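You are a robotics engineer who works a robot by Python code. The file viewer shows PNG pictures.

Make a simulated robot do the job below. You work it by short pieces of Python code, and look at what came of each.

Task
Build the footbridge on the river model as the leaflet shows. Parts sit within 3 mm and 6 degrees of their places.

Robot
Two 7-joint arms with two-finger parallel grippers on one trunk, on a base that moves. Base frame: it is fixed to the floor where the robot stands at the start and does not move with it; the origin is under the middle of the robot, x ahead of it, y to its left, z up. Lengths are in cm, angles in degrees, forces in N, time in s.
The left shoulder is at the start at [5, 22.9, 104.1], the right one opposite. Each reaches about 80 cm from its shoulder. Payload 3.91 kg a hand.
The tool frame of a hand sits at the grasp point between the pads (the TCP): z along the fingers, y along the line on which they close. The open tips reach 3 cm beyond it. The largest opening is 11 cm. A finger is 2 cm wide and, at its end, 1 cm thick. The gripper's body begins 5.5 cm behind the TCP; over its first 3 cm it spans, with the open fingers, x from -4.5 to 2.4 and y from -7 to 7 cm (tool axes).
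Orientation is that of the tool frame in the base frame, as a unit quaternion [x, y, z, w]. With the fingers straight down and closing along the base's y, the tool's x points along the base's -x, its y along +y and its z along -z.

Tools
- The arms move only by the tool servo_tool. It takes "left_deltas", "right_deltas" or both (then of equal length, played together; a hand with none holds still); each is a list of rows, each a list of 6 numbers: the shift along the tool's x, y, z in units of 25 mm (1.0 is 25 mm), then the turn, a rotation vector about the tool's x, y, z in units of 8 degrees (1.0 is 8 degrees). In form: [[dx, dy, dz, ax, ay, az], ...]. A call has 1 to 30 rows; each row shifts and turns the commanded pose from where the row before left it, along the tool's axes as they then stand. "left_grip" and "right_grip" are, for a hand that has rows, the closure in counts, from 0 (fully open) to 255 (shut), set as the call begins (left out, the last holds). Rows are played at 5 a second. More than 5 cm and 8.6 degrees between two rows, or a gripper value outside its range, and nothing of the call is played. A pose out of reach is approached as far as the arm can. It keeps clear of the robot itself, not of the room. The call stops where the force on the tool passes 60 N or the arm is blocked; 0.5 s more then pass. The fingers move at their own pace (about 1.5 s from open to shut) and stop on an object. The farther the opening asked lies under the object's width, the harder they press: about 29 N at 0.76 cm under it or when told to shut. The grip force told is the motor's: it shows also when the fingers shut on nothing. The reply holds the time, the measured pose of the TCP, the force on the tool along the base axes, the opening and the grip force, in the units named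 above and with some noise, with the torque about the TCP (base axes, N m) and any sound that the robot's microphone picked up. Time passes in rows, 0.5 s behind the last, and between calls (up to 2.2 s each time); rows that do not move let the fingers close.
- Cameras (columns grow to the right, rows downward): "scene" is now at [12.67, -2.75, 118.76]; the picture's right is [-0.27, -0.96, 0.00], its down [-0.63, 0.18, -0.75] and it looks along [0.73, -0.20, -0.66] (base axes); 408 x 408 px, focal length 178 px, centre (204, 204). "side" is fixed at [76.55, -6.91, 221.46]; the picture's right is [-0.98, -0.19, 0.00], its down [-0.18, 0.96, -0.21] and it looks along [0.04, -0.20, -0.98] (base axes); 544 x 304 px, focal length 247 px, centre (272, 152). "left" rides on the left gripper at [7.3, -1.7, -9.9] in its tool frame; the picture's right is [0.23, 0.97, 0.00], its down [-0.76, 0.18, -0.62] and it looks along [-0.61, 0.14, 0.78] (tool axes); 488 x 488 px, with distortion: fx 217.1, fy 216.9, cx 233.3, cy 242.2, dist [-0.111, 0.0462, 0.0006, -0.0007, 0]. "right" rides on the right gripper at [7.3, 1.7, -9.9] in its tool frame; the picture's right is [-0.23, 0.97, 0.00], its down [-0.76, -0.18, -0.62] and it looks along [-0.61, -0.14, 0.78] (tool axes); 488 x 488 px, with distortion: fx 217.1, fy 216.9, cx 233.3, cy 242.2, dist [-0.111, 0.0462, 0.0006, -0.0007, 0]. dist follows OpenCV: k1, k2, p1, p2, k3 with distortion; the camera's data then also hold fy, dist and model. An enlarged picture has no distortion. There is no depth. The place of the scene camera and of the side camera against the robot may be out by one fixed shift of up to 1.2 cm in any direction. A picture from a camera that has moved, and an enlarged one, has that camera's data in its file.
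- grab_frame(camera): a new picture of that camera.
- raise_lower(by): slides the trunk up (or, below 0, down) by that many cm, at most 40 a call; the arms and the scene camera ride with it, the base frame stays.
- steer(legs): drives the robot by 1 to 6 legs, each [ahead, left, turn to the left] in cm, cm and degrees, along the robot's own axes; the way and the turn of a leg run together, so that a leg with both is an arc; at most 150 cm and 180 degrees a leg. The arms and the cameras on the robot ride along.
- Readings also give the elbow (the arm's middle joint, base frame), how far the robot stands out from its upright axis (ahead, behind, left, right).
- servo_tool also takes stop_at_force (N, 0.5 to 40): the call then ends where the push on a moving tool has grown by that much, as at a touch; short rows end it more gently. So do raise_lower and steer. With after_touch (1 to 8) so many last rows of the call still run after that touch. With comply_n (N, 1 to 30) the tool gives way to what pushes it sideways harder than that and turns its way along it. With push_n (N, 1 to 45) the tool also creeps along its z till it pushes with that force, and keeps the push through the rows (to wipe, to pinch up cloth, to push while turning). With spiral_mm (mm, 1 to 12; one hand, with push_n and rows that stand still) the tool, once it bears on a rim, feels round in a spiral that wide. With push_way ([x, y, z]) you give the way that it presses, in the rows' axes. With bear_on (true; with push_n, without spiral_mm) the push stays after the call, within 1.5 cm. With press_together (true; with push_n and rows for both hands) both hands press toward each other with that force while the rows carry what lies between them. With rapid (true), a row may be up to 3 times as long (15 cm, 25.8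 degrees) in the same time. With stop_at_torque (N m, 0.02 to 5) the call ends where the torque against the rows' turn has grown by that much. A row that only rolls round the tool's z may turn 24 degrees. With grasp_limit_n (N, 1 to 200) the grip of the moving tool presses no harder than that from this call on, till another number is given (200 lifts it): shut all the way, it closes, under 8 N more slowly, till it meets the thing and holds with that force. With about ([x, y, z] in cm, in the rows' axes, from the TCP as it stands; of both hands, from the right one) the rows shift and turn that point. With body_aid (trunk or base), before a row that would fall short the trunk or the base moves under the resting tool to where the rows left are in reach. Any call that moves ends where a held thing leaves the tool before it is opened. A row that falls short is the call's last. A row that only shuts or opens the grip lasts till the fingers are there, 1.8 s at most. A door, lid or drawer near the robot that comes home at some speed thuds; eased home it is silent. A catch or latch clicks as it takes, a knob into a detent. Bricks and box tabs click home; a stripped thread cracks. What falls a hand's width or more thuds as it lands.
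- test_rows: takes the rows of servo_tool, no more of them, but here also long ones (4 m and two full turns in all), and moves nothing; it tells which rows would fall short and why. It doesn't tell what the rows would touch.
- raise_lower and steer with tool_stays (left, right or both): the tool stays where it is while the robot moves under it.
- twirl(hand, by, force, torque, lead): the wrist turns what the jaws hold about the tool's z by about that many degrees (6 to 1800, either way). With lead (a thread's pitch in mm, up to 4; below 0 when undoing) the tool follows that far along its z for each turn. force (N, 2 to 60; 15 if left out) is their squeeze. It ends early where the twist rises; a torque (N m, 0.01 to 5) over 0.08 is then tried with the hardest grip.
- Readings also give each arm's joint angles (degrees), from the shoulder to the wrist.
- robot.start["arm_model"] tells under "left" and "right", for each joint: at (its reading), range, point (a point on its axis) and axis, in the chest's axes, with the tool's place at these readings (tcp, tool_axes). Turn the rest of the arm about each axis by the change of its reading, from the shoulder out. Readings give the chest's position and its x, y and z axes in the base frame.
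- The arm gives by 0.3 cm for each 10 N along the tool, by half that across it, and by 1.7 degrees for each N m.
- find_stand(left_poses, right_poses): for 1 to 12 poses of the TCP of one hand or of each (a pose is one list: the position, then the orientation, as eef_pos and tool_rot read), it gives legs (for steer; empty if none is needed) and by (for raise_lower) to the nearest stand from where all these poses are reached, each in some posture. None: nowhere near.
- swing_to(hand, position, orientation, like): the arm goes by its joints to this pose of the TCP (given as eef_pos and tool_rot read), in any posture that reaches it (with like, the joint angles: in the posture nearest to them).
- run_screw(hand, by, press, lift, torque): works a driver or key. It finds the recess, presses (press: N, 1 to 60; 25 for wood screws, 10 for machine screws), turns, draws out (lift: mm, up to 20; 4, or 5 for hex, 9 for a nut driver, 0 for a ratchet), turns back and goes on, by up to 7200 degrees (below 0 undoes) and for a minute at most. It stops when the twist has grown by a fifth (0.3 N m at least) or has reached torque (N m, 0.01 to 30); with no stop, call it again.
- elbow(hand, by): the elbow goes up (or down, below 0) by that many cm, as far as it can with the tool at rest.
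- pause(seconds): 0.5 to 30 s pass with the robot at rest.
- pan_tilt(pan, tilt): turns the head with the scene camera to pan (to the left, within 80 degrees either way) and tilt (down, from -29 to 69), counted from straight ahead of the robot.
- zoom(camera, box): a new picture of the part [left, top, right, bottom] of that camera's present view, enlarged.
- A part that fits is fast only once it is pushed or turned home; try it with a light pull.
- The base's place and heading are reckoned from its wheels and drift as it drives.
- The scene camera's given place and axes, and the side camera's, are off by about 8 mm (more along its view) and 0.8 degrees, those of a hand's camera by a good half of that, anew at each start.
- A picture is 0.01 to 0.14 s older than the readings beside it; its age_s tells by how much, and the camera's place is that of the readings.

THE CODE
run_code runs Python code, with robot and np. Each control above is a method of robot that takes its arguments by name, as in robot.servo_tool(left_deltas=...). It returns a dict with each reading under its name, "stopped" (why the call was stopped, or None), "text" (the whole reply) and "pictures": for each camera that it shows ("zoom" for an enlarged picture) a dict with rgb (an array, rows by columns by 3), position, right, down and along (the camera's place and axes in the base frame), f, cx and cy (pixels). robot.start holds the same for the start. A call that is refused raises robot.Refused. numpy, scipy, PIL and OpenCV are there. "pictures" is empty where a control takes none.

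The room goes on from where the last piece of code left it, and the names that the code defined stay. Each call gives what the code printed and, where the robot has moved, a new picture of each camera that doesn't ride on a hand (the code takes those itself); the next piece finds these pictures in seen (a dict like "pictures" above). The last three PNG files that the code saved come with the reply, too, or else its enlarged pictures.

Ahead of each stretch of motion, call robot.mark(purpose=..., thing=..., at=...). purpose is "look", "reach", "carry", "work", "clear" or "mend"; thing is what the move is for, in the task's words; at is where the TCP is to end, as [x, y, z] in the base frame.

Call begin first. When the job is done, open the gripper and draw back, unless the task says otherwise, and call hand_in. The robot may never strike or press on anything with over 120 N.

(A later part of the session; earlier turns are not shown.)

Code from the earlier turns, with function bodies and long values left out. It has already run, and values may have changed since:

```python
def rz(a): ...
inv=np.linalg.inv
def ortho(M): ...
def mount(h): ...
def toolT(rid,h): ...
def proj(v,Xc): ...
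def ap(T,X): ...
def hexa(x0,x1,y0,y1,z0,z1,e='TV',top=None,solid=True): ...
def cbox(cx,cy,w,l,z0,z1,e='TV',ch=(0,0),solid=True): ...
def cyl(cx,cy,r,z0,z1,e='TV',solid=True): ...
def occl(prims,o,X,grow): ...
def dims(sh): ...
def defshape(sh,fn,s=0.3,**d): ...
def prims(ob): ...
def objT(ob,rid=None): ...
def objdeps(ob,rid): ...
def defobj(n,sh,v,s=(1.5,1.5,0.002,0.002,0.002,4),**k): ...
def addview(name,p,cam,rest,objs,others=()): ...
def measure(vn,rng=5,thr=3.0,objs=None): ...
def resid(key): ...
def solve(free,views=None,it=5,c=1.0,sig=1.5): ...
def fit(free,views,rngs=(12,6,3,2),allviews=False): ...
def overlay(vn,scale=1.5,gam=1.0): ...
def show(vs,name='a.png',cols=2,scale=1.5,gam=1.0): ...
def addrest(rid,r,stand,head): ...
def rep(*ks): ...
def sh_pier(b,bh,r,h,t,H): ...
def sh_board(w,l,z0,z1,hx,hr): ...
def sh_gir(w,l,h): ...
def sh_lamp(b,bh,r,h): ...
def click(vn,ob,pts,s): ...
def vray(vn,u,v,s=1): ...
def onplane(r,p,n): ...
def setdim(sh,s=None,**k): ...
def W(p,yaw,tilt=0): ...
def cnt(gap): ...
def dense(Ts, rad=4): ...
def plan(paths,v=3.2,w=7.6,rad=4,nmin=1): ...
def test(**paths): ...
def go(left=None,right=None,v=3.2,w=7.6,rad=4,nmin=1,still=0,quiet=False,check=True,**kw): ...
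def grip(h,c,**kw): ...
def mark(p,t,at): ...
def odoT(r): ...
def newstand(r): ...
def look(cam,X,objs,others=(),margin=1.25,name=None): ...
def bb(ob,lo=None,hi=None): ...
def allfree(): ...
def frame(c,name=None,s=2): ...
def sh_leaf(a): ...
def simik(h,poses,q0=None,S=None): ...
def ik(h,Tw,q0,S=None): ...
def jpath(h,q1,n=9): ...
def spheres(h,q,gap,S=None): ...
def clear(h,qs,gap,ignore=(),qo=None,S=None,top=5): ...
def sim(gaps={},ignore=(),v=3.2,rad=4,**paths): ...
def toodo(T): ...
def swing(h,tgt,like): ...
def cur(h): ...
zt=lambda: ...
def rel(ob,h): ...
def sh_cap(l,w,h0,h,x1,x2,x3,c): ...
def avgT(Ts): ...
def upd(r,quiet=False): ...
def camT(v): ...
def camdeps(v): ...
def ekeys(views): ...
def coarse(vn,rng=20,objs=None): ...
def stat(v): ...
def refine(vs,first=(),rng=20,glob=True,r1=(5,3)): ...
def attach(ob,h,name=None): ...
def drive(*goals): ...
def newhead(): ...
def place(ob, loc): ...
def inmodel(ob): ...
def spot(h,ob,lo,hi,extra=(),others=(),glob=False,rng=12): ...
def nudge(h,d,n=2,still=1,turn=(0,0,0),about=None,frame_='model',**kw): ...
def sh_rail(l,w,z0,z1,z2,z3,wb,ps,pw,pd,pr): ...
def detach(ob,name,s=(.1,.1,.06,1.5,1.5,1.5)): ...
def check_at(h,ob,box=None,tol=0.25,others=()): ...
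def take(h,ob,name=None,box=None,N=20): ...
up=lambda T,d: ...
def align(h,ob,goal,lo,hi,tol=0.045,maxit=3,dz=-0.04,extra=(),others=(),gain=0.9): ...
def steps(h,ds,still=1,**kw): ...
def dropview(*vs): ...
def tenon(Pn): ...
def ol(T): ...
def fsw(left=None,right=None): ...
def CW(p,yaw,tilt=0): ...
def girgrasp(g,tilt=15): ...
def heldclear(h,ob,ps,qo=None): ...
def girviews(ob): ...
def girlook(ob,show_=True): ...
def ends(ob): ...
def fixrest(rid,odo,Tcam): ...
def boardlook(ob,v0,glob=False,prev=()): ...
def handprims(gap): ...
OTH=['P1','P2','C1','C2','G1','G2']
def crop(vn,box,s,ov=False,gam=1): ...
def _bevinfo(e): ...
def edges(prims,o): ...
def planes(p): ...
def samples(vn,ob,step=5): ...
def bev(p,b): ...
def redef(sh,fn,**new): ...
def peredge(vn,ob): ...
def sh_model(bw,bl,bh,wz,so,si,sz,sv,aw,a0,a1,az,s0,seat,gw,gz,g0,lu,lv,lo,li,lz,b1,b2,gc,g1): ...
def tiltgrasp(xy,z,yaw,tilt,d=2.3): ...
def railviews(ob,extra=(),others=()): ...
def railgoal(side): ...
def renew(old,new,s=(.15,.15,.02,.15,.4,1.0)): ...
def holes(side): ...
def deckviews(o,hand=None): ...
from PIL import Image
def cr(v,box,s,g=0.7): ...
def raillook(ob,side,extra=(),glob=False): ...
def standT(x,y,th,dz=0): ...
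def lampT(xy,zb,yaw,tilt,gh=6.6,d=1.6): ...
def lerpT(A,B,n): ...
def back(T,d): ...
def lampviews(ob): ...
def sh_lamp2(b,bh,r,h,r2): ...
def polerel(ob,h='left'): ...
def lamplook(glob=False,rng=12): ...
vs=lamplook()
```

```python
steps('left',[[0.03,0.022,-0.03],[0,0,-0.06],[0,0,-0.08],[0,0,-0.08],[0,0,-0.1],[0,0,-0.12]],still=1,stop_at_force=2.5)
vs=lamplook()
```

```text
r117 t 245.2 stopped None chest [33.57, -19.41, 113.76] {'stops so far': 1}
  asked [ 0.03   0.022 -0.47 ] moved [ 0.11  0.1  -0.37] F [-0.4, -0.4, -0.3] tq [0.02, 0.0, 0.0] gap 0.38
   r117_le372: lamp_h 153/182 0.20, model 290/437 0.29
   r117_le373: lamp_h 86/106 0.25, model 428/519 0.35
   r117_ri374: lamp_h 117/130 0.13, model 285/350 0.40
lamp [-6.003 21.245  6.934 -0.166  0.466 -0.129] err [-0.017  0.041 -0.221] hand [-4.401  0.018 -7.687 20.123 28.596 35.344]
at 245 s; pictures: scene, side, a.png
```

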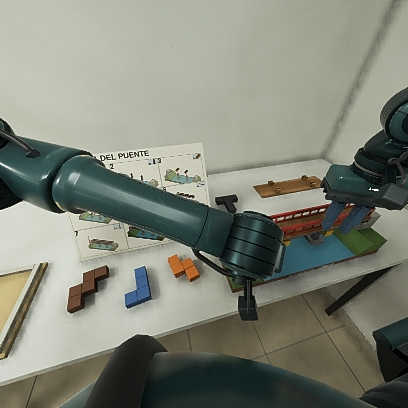

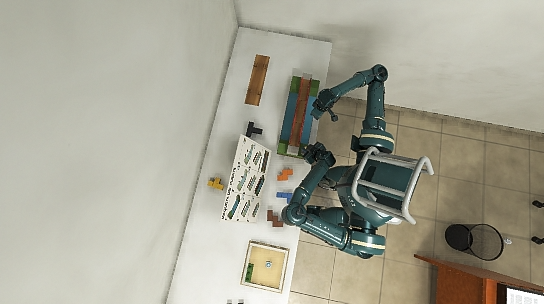

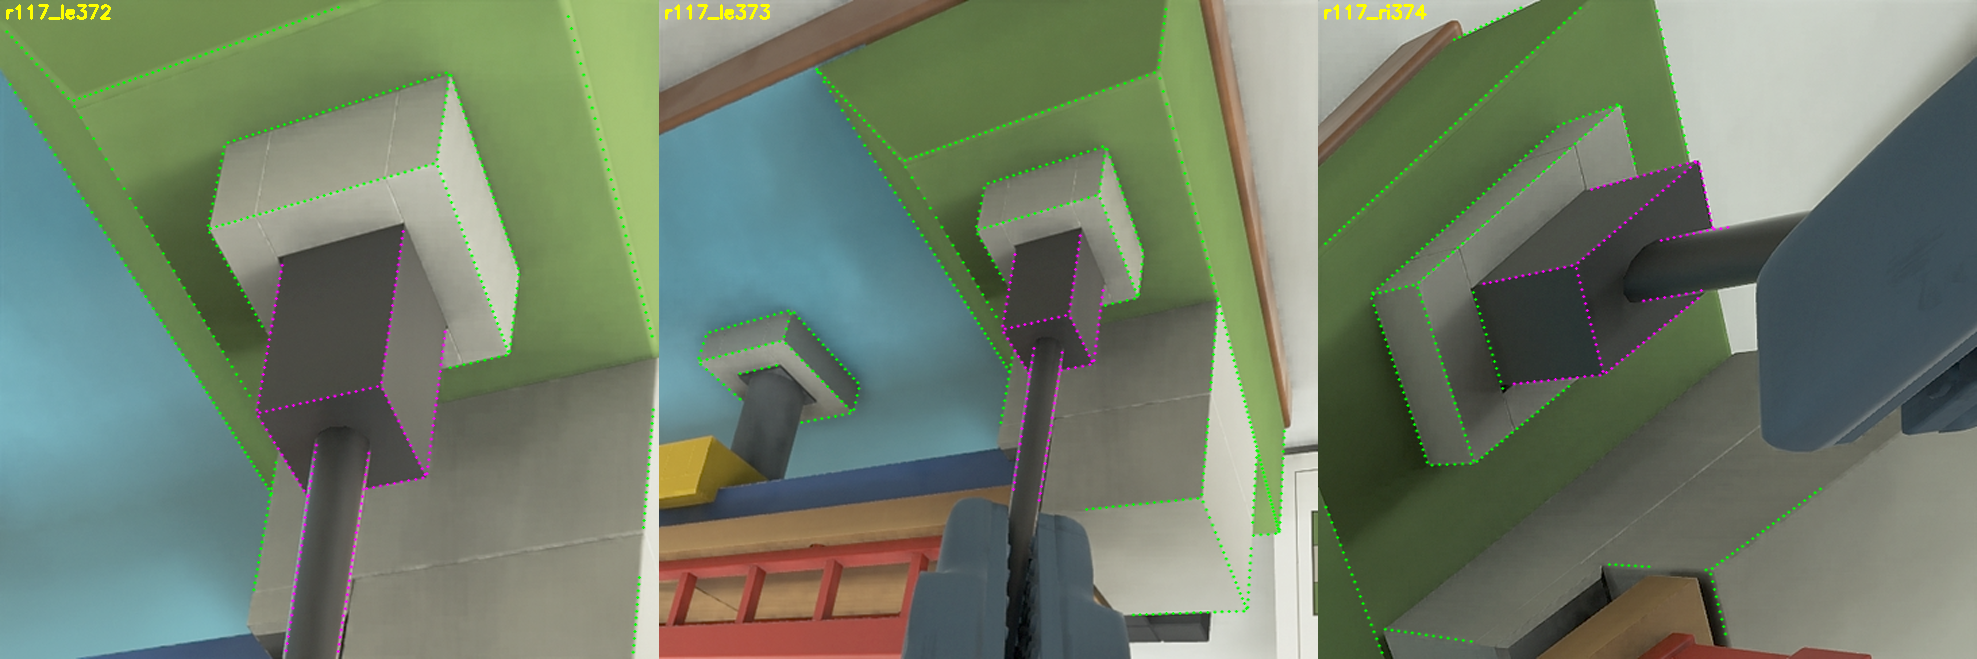

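```python
steps('left',[[0,-0.01,-0.2],[0,-0.01,-0.22],[0,0,-0.2],[0,0,-0.16],[0,0,-0.12],[0,0,-0.1],[0,0,-0.1],[0,0,-0.1],[0,0,-0.08]],still=1,stop_at_force=5)
vs=lamplook()
```

```text
r118 t 247.3 stopped stopped in row 8 (left hand): the force on the tool changed by as much as was asked; the commanded pose now lies on the row's line, as far along as the tool got chest [33.57, -19.41, 113.75] {'stops so far': 1}
  asked [ 0.   -0.02 -1.28] moved [ 0.05 -0.02 -0.83] F [0.0, 0.9, 0.6] tq [-0.03, 0.0, -0.01] gap 0.38
   r118_le375: lamp_h 141/170 0.25, model 291/439 0.34
   r118_le376: lamp_h 71/91 0.36, model 403/525 0.34
   r118_ri377: lamp_h 90/102 0.21, model 308/359 0.39
lamp [-5.991 21.203  6.056 -0.052  0.232 -0.09 ] err [-0.005 -0.001 -1.099] hand [-4.391  0.021 -7.713 20.123 28.625 35.333]
at 247 s; pictures: scene, side, a.png
```

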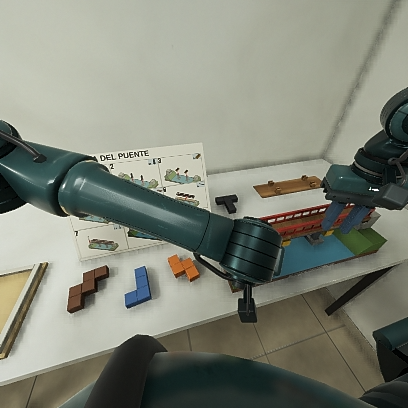

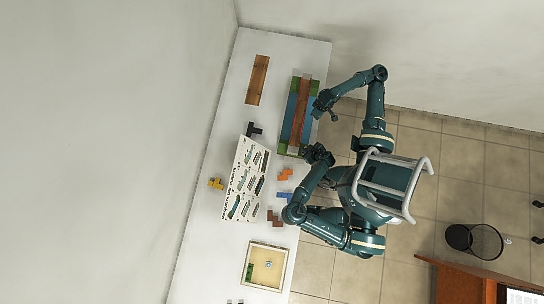

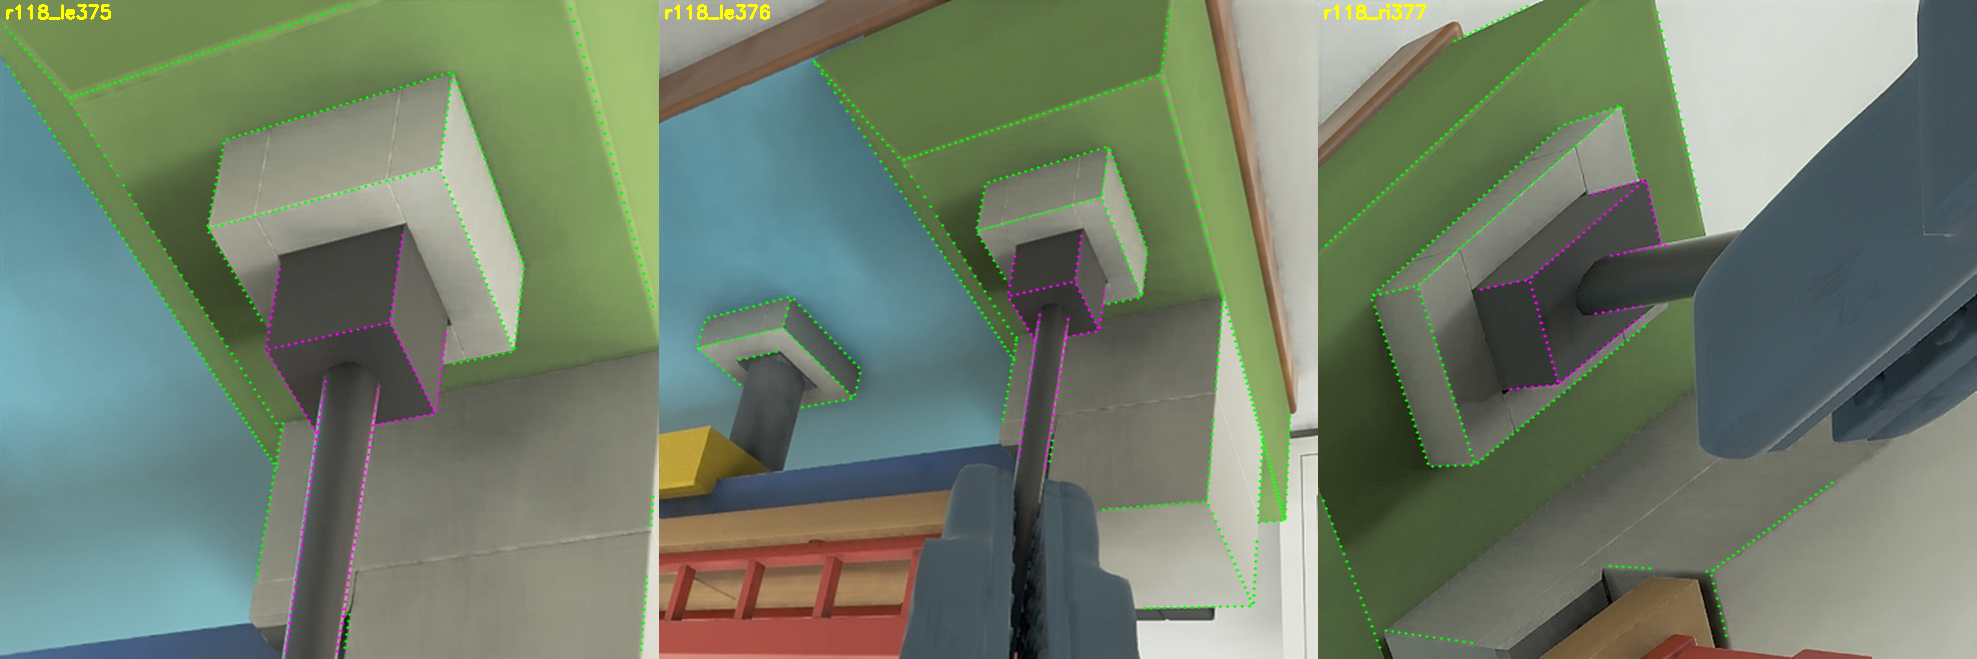

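```python
T0=cur('left');detach('lamp_h','L1');fw=np.array([np.cos(np.radians(-36.2)),np.sin(np.radians(-36.2)),0])
T1=T0.copy();T1[:3,3]+=-4.5*fw+[0,0,1.5]
T2=W([64,-18,101],-20,25)
pL=[T1,T2]
sim(left=pL,gaps={'left':2.3},rad=1.5)
ps=plan(dict(left=pL),rad=1.5,v=2.4)[1]['left']
for T in ps[:6]:print(np.round(T[:3,3],1),np.round([ap(inv(T)@objT('L1'),[0,0,z]) for z in (7.5,9.5,11.25)],2).tolist())
```

```text
left 3 [ 61.2 -32.5  96.9] q [ 104.   -6. -100.  122. -119.   77.  -80.] elb [ 68.  -2. 121.] err 0.000
left 6 [ 62.8 -24.   99.3] q [ 107.    9.  -96.  132. -109.   80.  -80.] elb [ 68.   6. 123.] err 0.000
left 9 [ 64. -18. 101.] q [ 109.   22.  -95.  136. -101.   81.  -83.] elb [ 66.  13. 123.] err 0.001
  clear left [('L1', (0.3, 'finger', 0)), ('model', (1.0, 'finger', 0)), ('R2', (1.8, 'finger', 0)), ('D3f', (2.1, 'finger', 0)), ('G2', (3.0, 'finger', 0))]
9 every row is in reach
[ 64.5 -36.9  94.9] [[0.09, 0.04, 1.57], [-1.06, 0.04, -0.07], [-2.06, 0.05, -1.5]]
[ 63.8 -36.4  95.2] [[-0.45, 0.04, 2.29], [-1.59, 0.05, 0.65], [-2.6, 0.05, -0.79]]
[ 62.4 -35.4  95.7] [[-1.52, 0.05, 3.72], [-2.66, 0.05, 2.08], [-3.67, 0.06, 0.65]]
[ 61.1 -33.8  96.5] [[-2.79, -0.57, 5.51], [-3.93, -0.57, 3.86], [-4.93, -0.57, 2.42]]
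[ 61.4 -31.6  97.2] [[-3.37, -2.75, 6.53], [-4.47, -2.75, 4.86], [-5.43, -2.75, 3.4]]
[ 61.8 -29.4  97.8] [[-3.75, -5.09, 7.35], [-4.81, -5.09, 5.66], [-5.74, -5.1, 4.17]]
at 247 s; pictures: scene, side
```

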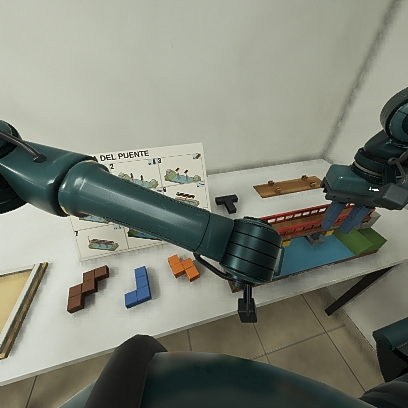

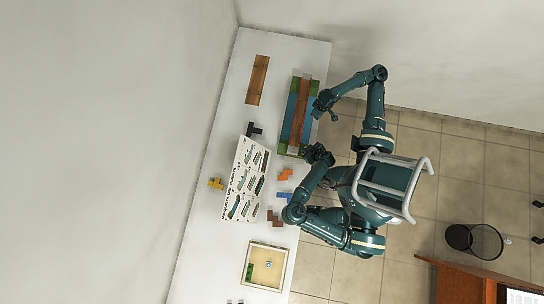

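```python
T2=W([65,-14,102],-15,20)
mark('clear','lamp',T2)
grip('left',cnt(2.3))
T1[:3,3]+=[0,0.8,0.2]
go(left=[T1],v=1.8,quiet=True)
TRr=W([58,-61,108],-30,0)
sim(left=[T2],right=[TRr],gaps={'left':11,'right':11})
go(left=[T2],right=[TRr],left_grip=0,right_grip=0)
```

```text
r119 t 247.9 stopped None chest [33.57, -19.41, 113.76] {'left_mean force': [-0.37, 0.09, 0.31], 'right_mean force': [-0.22, 0.26, 0.37], 'stops so far': 1}
  left [ 64.6  -36.92  94.93  -0.01 -34.85 -36.28] F [-0.3, -0.2, -0.5] gap 2.29 0.0 elb [ 68.  -4. 119.] q [ 101.  -10. -102.  110. -121.   71.  -87.]
  right [ 61.92 -54.74 102.88   0.39   0.08 -29.92] F [0.1, 0.0, -0.2] gap 2.4 0.1 elb [ 41. -73. 114.] q [  96.   91.  -77.  133.  -77.  103. -106.]
r120 t 249.3 stopped None chest [33.57, -19.41, 113.76] {'stops so far': 1}
  miss left [0.15 0.11 0.1 ] [ 0.01 -0.01  0.19]
left 3 [ 62.2 -27.7  98.3] q [ 105.    3.  -98.  128. -113.   78.  -80.] elb [ 68.   3. 122.] err 0.000
left 6 [ 63.8 -19.7 100.4] q [ 108.   18.  -95.  134. -102.   80.  -83.] elb [ 66.  11. 123.] err 0.000
left 9 [ 65. -14. 102.] q [110.  30. -94. 136. -94.  82. -88.] elb [ 64.  17. 123.] err 0.000
  clear left [('L1', (4.3, 'finger', 2)), ('model', (4.6, 'finger', 0)), ('R2', (7.2, 'finger', 4)), ('D3f', (8.4, 'finger', 1)), ('R1f', (8.9, 'finger', 0))]
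right 3 [ 60.8 -56.6 104.4] q [  97.   94.  -75.  132.  -75.  106. -110.] elb [ 38. -74. 114.] err 0.000
right 6 [ 59.2 -59.2 106.5] q [ 100.   99.  -73.  130.  -73.  111. -115.] elb [ 35. -74. 114.] err 0.000
right 9 [ 58. -61. 108.] q [ 101.  101.  -71.  128.  -72.  115. -119.] elb [ 34. -73. 114.] err 0.000
  clear right [('R2', (5.4, 'finger', 0)), ('R1f', (6.9, 'finger', 0)), ('D2f', (8.5, 'finger', 0)), ('D3f', (8.6, 'finger', 0)), ('G2', (9.6, 'finger', 0))]
9 every row is in reach
r121 t 251.6 stopped None chest [33.58, -19.41, 113.76] {'stops so far': 1}
  left [ 64.93 -14.11 101.92  -0.02 -20.02 -15.21] F [0.2, 0.4, 0.8] gap 10.96 0.1 elb [ 64.  18. 123.] q [109.  30. -93. 136. -94.  83. -88.]
  right [ 58.06 -60.91 107.96   0.23  -0.02 -30.  ] F [0.4, 0.4, -0.6] gap 11.02 0.1 elb [ 35. -73. 114.] q [ 100.  101.  -69.  128.  -71.  115. -119.]
  miss left [-0.07 -0.11 -0.08] [-0.02 -0.01 -0.22]
  miss right [ 0.06  0.09 -0.04] [ 0.19 -0.13  0.  ]
at 252 s; pictures: scene, side
```

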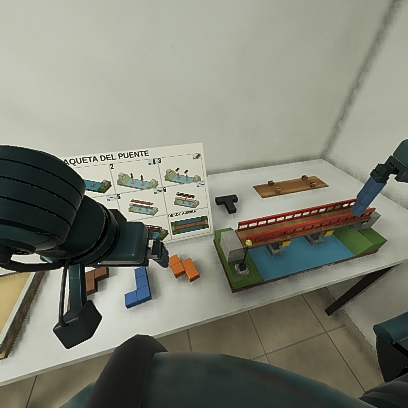

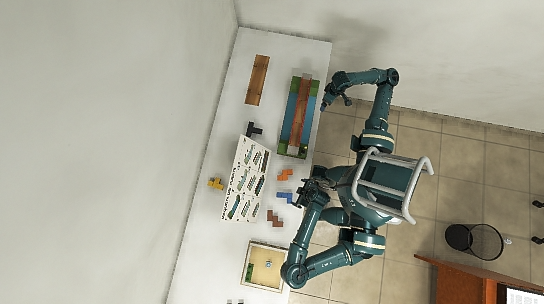

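```python
for d in ('D1','D2','D3'): renew(d+'f',d+'g',s=(.3,.3,.1,.5,.5,1.0))
renew('R1f','R1g',s=(.3,.3,.2,.5,2,1.0));renew('R2','R2g',s=(.3,.3,.2,.5,2,1.0));renew('L1','L1g',s=(.2,.2,.2,3,3,3))
DK=['D1g','D2g','D3g'];FIN=DK+['R1g','R2g','L1g'];O=FIN+['model']
vs=[look('scene',bb('model',(-8,12,3),(4,25,18)),O,OTH,margin=1.0),look('scene',bb('model',(-8,-8,3),(4,12,14)),O,OTH,margin=1.0),
    look('right',bb('model',(-8,-2,3),(4,16,14)),O,OTH,margin=1.0),look('right',bb('model',(-8,-24,3),(4,-4,14)),O,OTH,margin=1.0)]
try: vs.append(look('left',bb('model',(-8,17,5),(3,24,18)),O,OTH,margin=1.05))
except Exception as e: print(e)
vs=refine(vs,FIN,rng=8,glob=False)
for d in OTH+FIN:print(d,inmodel(d))
show(vs,'a.png',3,1.35,.8)
v=look('scene',bb('model',(-8.3,-24,0),(8.3,24,18)),[],[],margin=1.05);cr(v,(0,0,408,408),3,.8).save('b.png')
v=look('side',bb('model',(-8.3,-24,0),(8.3,24,18)),[],[],margin=1.05);cr(v,(150,0,400,304),4,.8).save('c.png')
```

```text
r121_sc378: D2g 17/17 0.18, D3g 120/121 0.20, R1g 325/338 0.19, R2g 255/261 0.10, L1g 46/51 0.26, model 325/362 0.18
   r121_sc379: D1g 46/46 0.19, D2g 78/78 0.16, D3g 69/71 0.18, R1g 451/475 0.18, R2g 453/466 0.11, model 141/149 0.10
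   r121_ri380: D2g 63/63 0.04, D3g 81/81 0.08, R1g 363/370 0.22, R2g 496/515 0.10, model 152/191 0.20
   r121_ri381: D1g 70/70 0.08, D2g 43/43 0.09, R1g 512/518 0.20, R2g 629/650 0.13, model 223/226 0.12
   r121_le382: D3g 25/25 0.23, R1g 206/229 0.24, R2g 94/119 0.43, L1g 80/90 0.37, model 338/405 0.31
P1 [ 0.039  7.032  1.666  0.043 -0.252 -0.103]
P2 [ 0.039 -6.96   1.666  0.033 -0.418 -0.219]
C1 [  -0.002    7.042    7.18    -0.044    0.033 -179.875]
C2 [ 0.027 -6.928  7.166 -0.268 -0.074 -0.01 ]
G1 [ 1.695 -0.017  8.565 -0.019 -0.189 -0.027]
G2 [-1.655 -0.066  8.598 -0.132 -0.22  -0.116]
D1g [ -0.102 -13.349   9.761  -0.018   0.4    -0.066]
D2g [-0.103 -0.083  9.725 -0.074  0.56   0.117]
D3g [-0.102 13.296  9.726  0.104  0.149  0.173]
R1g [ 2.31  -0.112 10.3    0.036 -0.632  0.087]
R2g [-2.329 -0.102 10.318  0.039 -0.168  0.117]
L1g [-5.981 21.185  6.062 -0.627 -0.362 -0.29 ]
at 252 s; pictures: a.png, b.png, c.png
```

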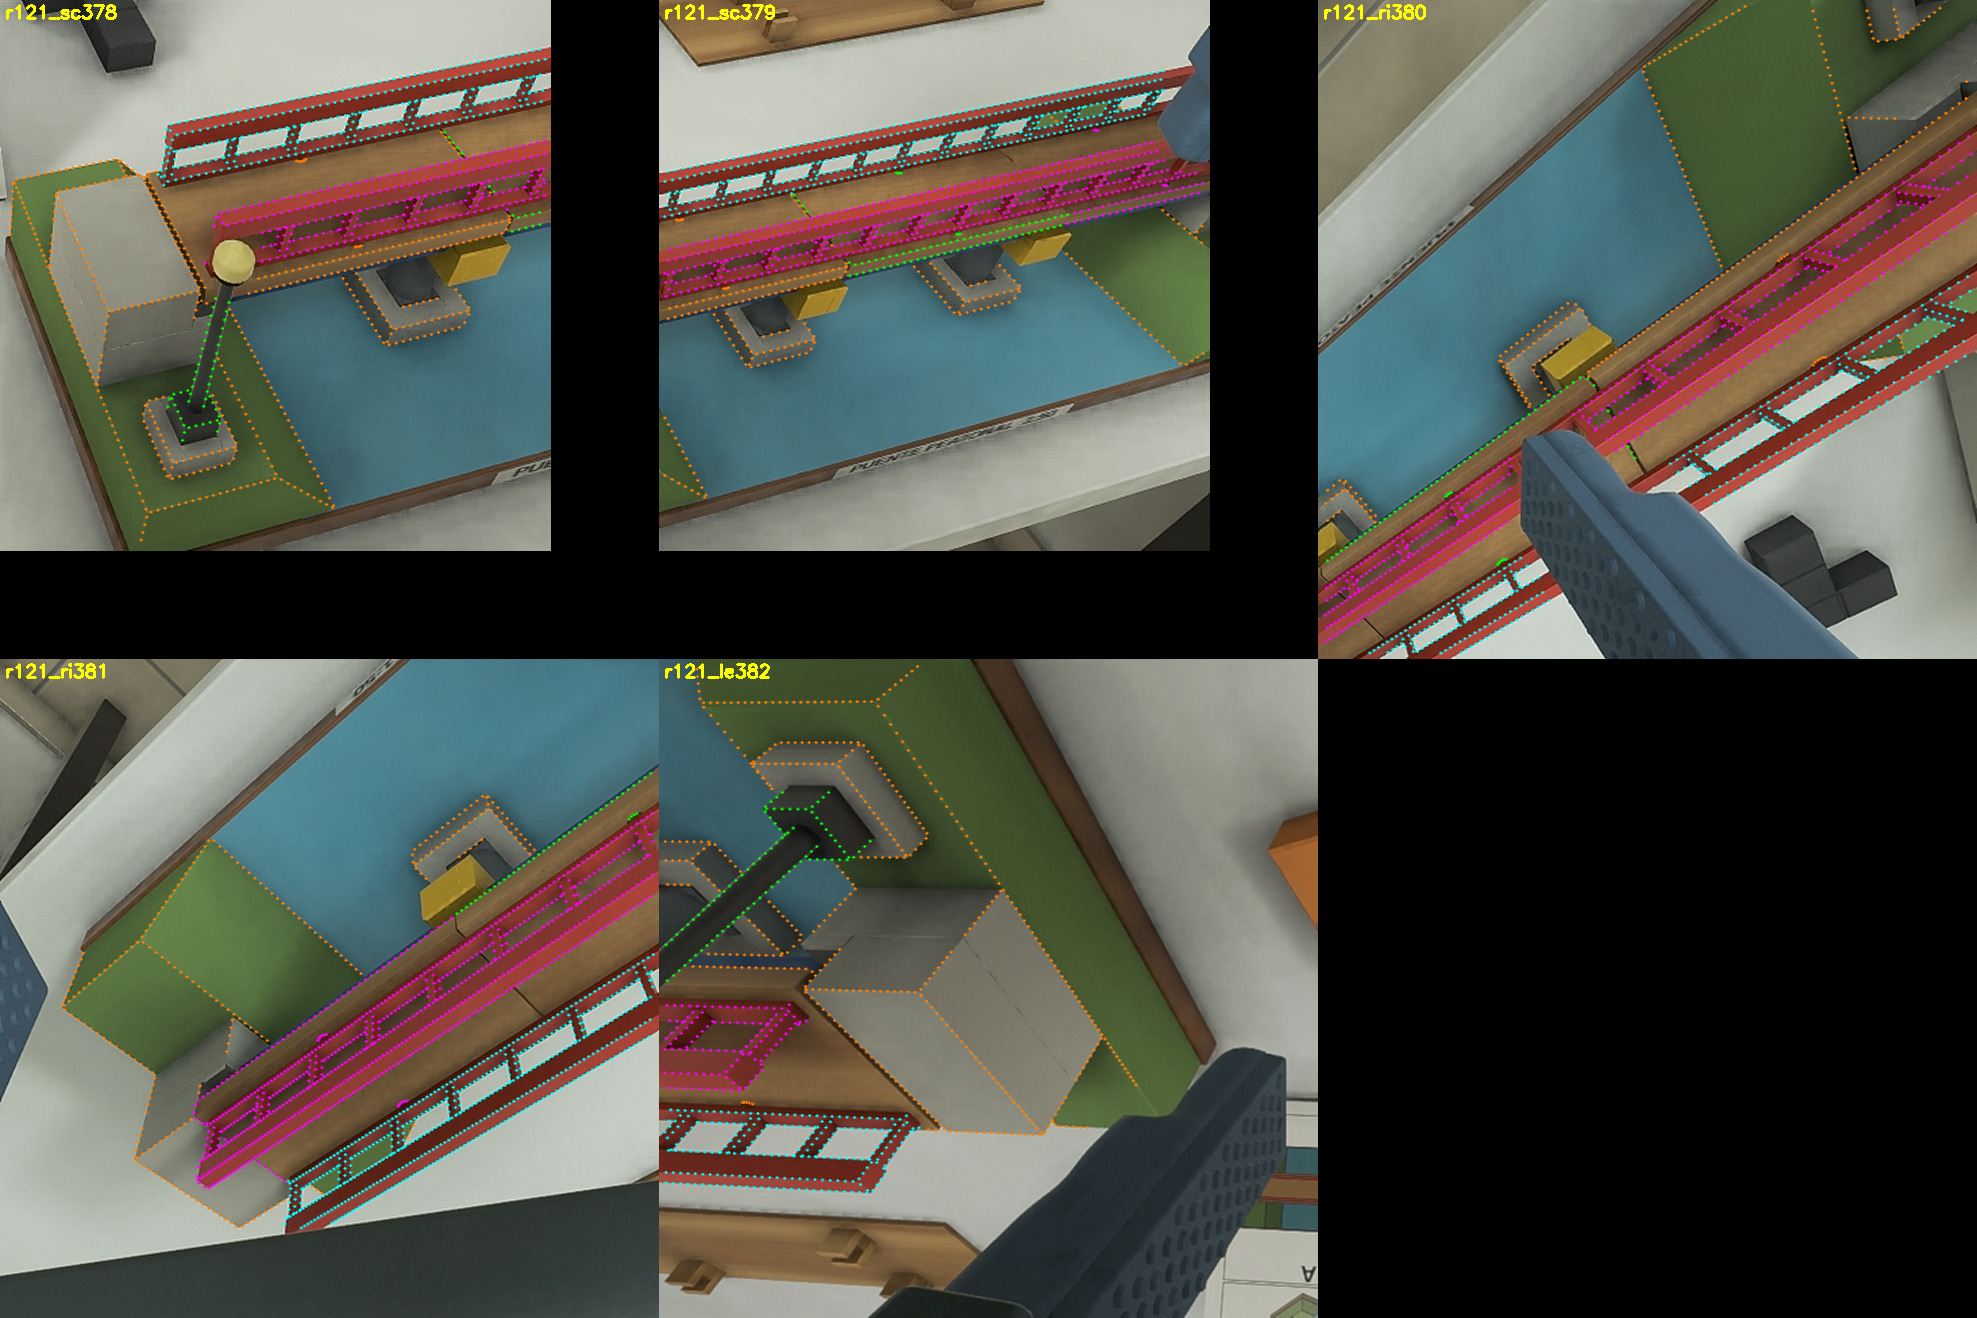

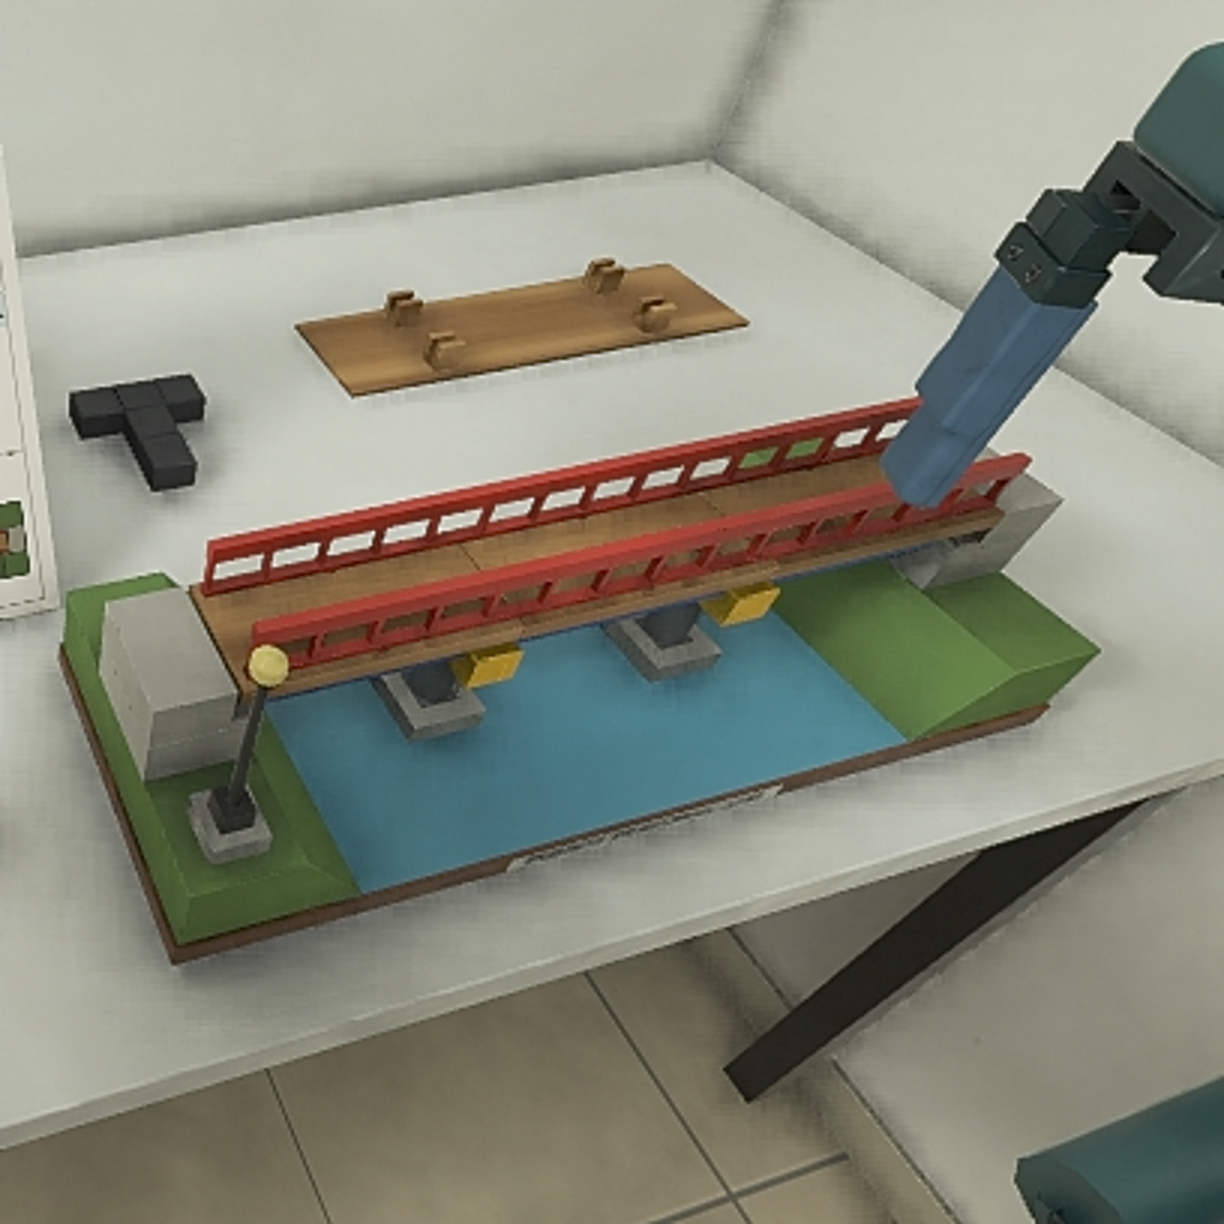

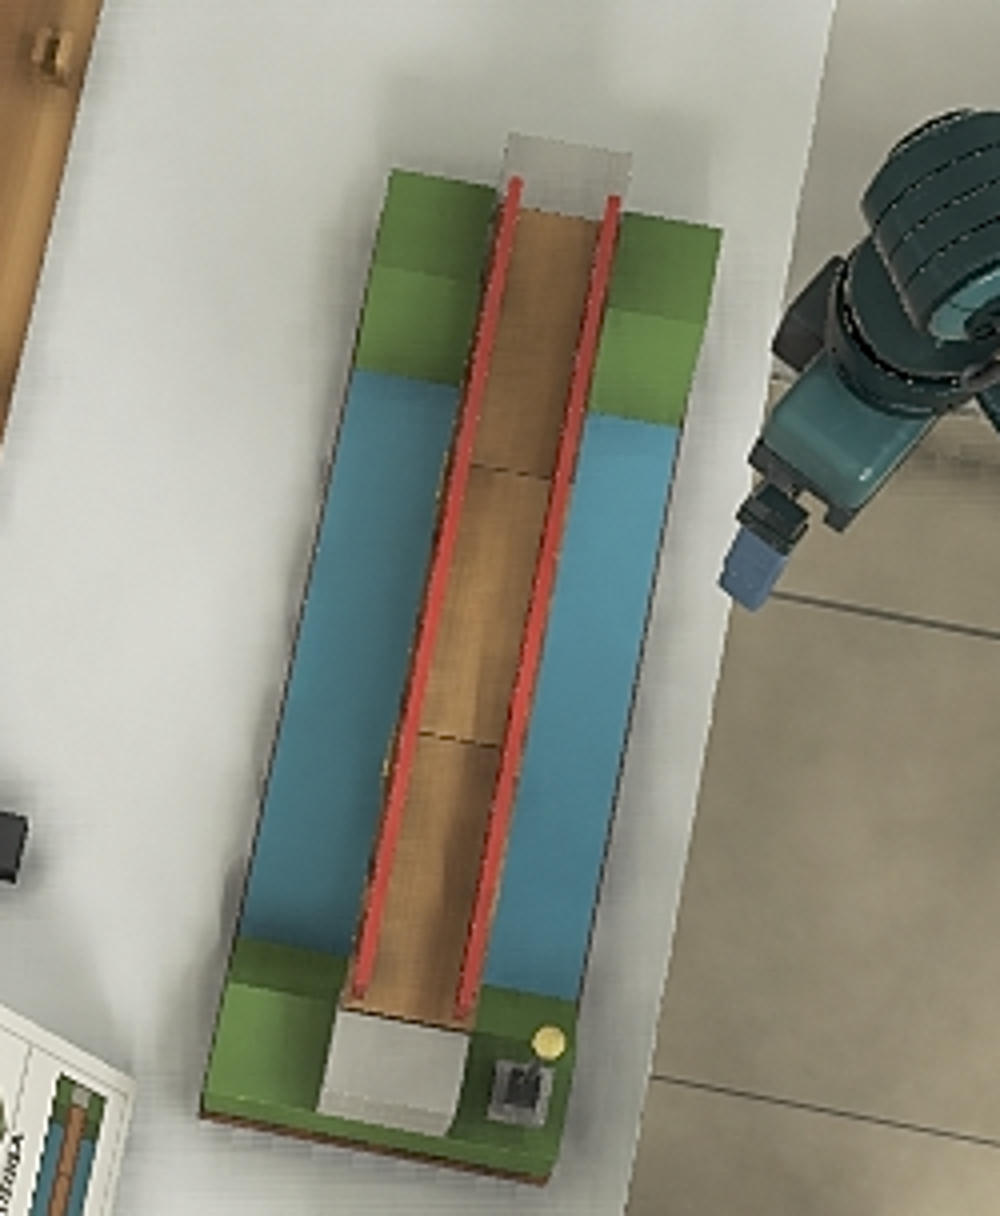

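```python
a=np.asarray(robot.start['pictures']['side']['rgb']).astype(np.uint8);b=np.asarray(robot.grab_frame(camera='side')['pictures']['side']['rgb']).astype(np.uint8)
im=Image.new('RGB',(1440,1216))
for i,x in enumerate((a,b)): im.paste(Image.fromarray(x).crop((160,0,340,304)).resize((720,1216),Image.BICUBIC),(720*i,0))
im.save('a.png')
```

```text
at 252 s; pictures: a.png
```

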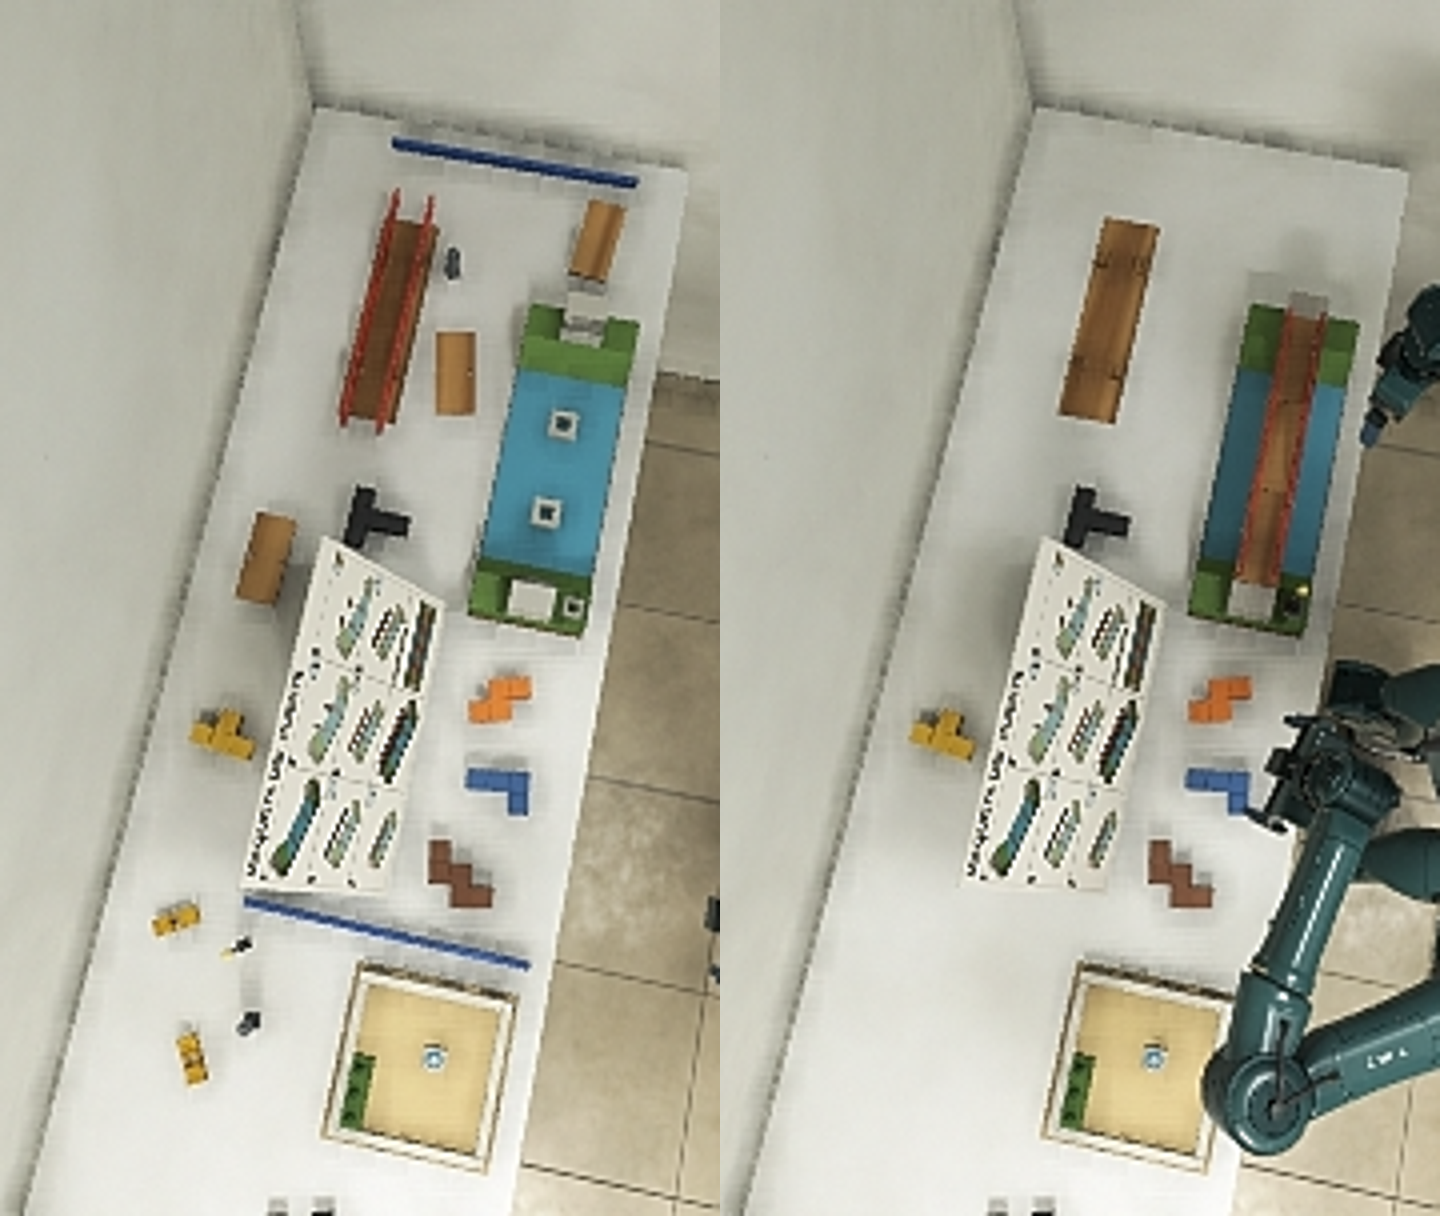

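Request:
hand_in()

```text
Handed in.
```

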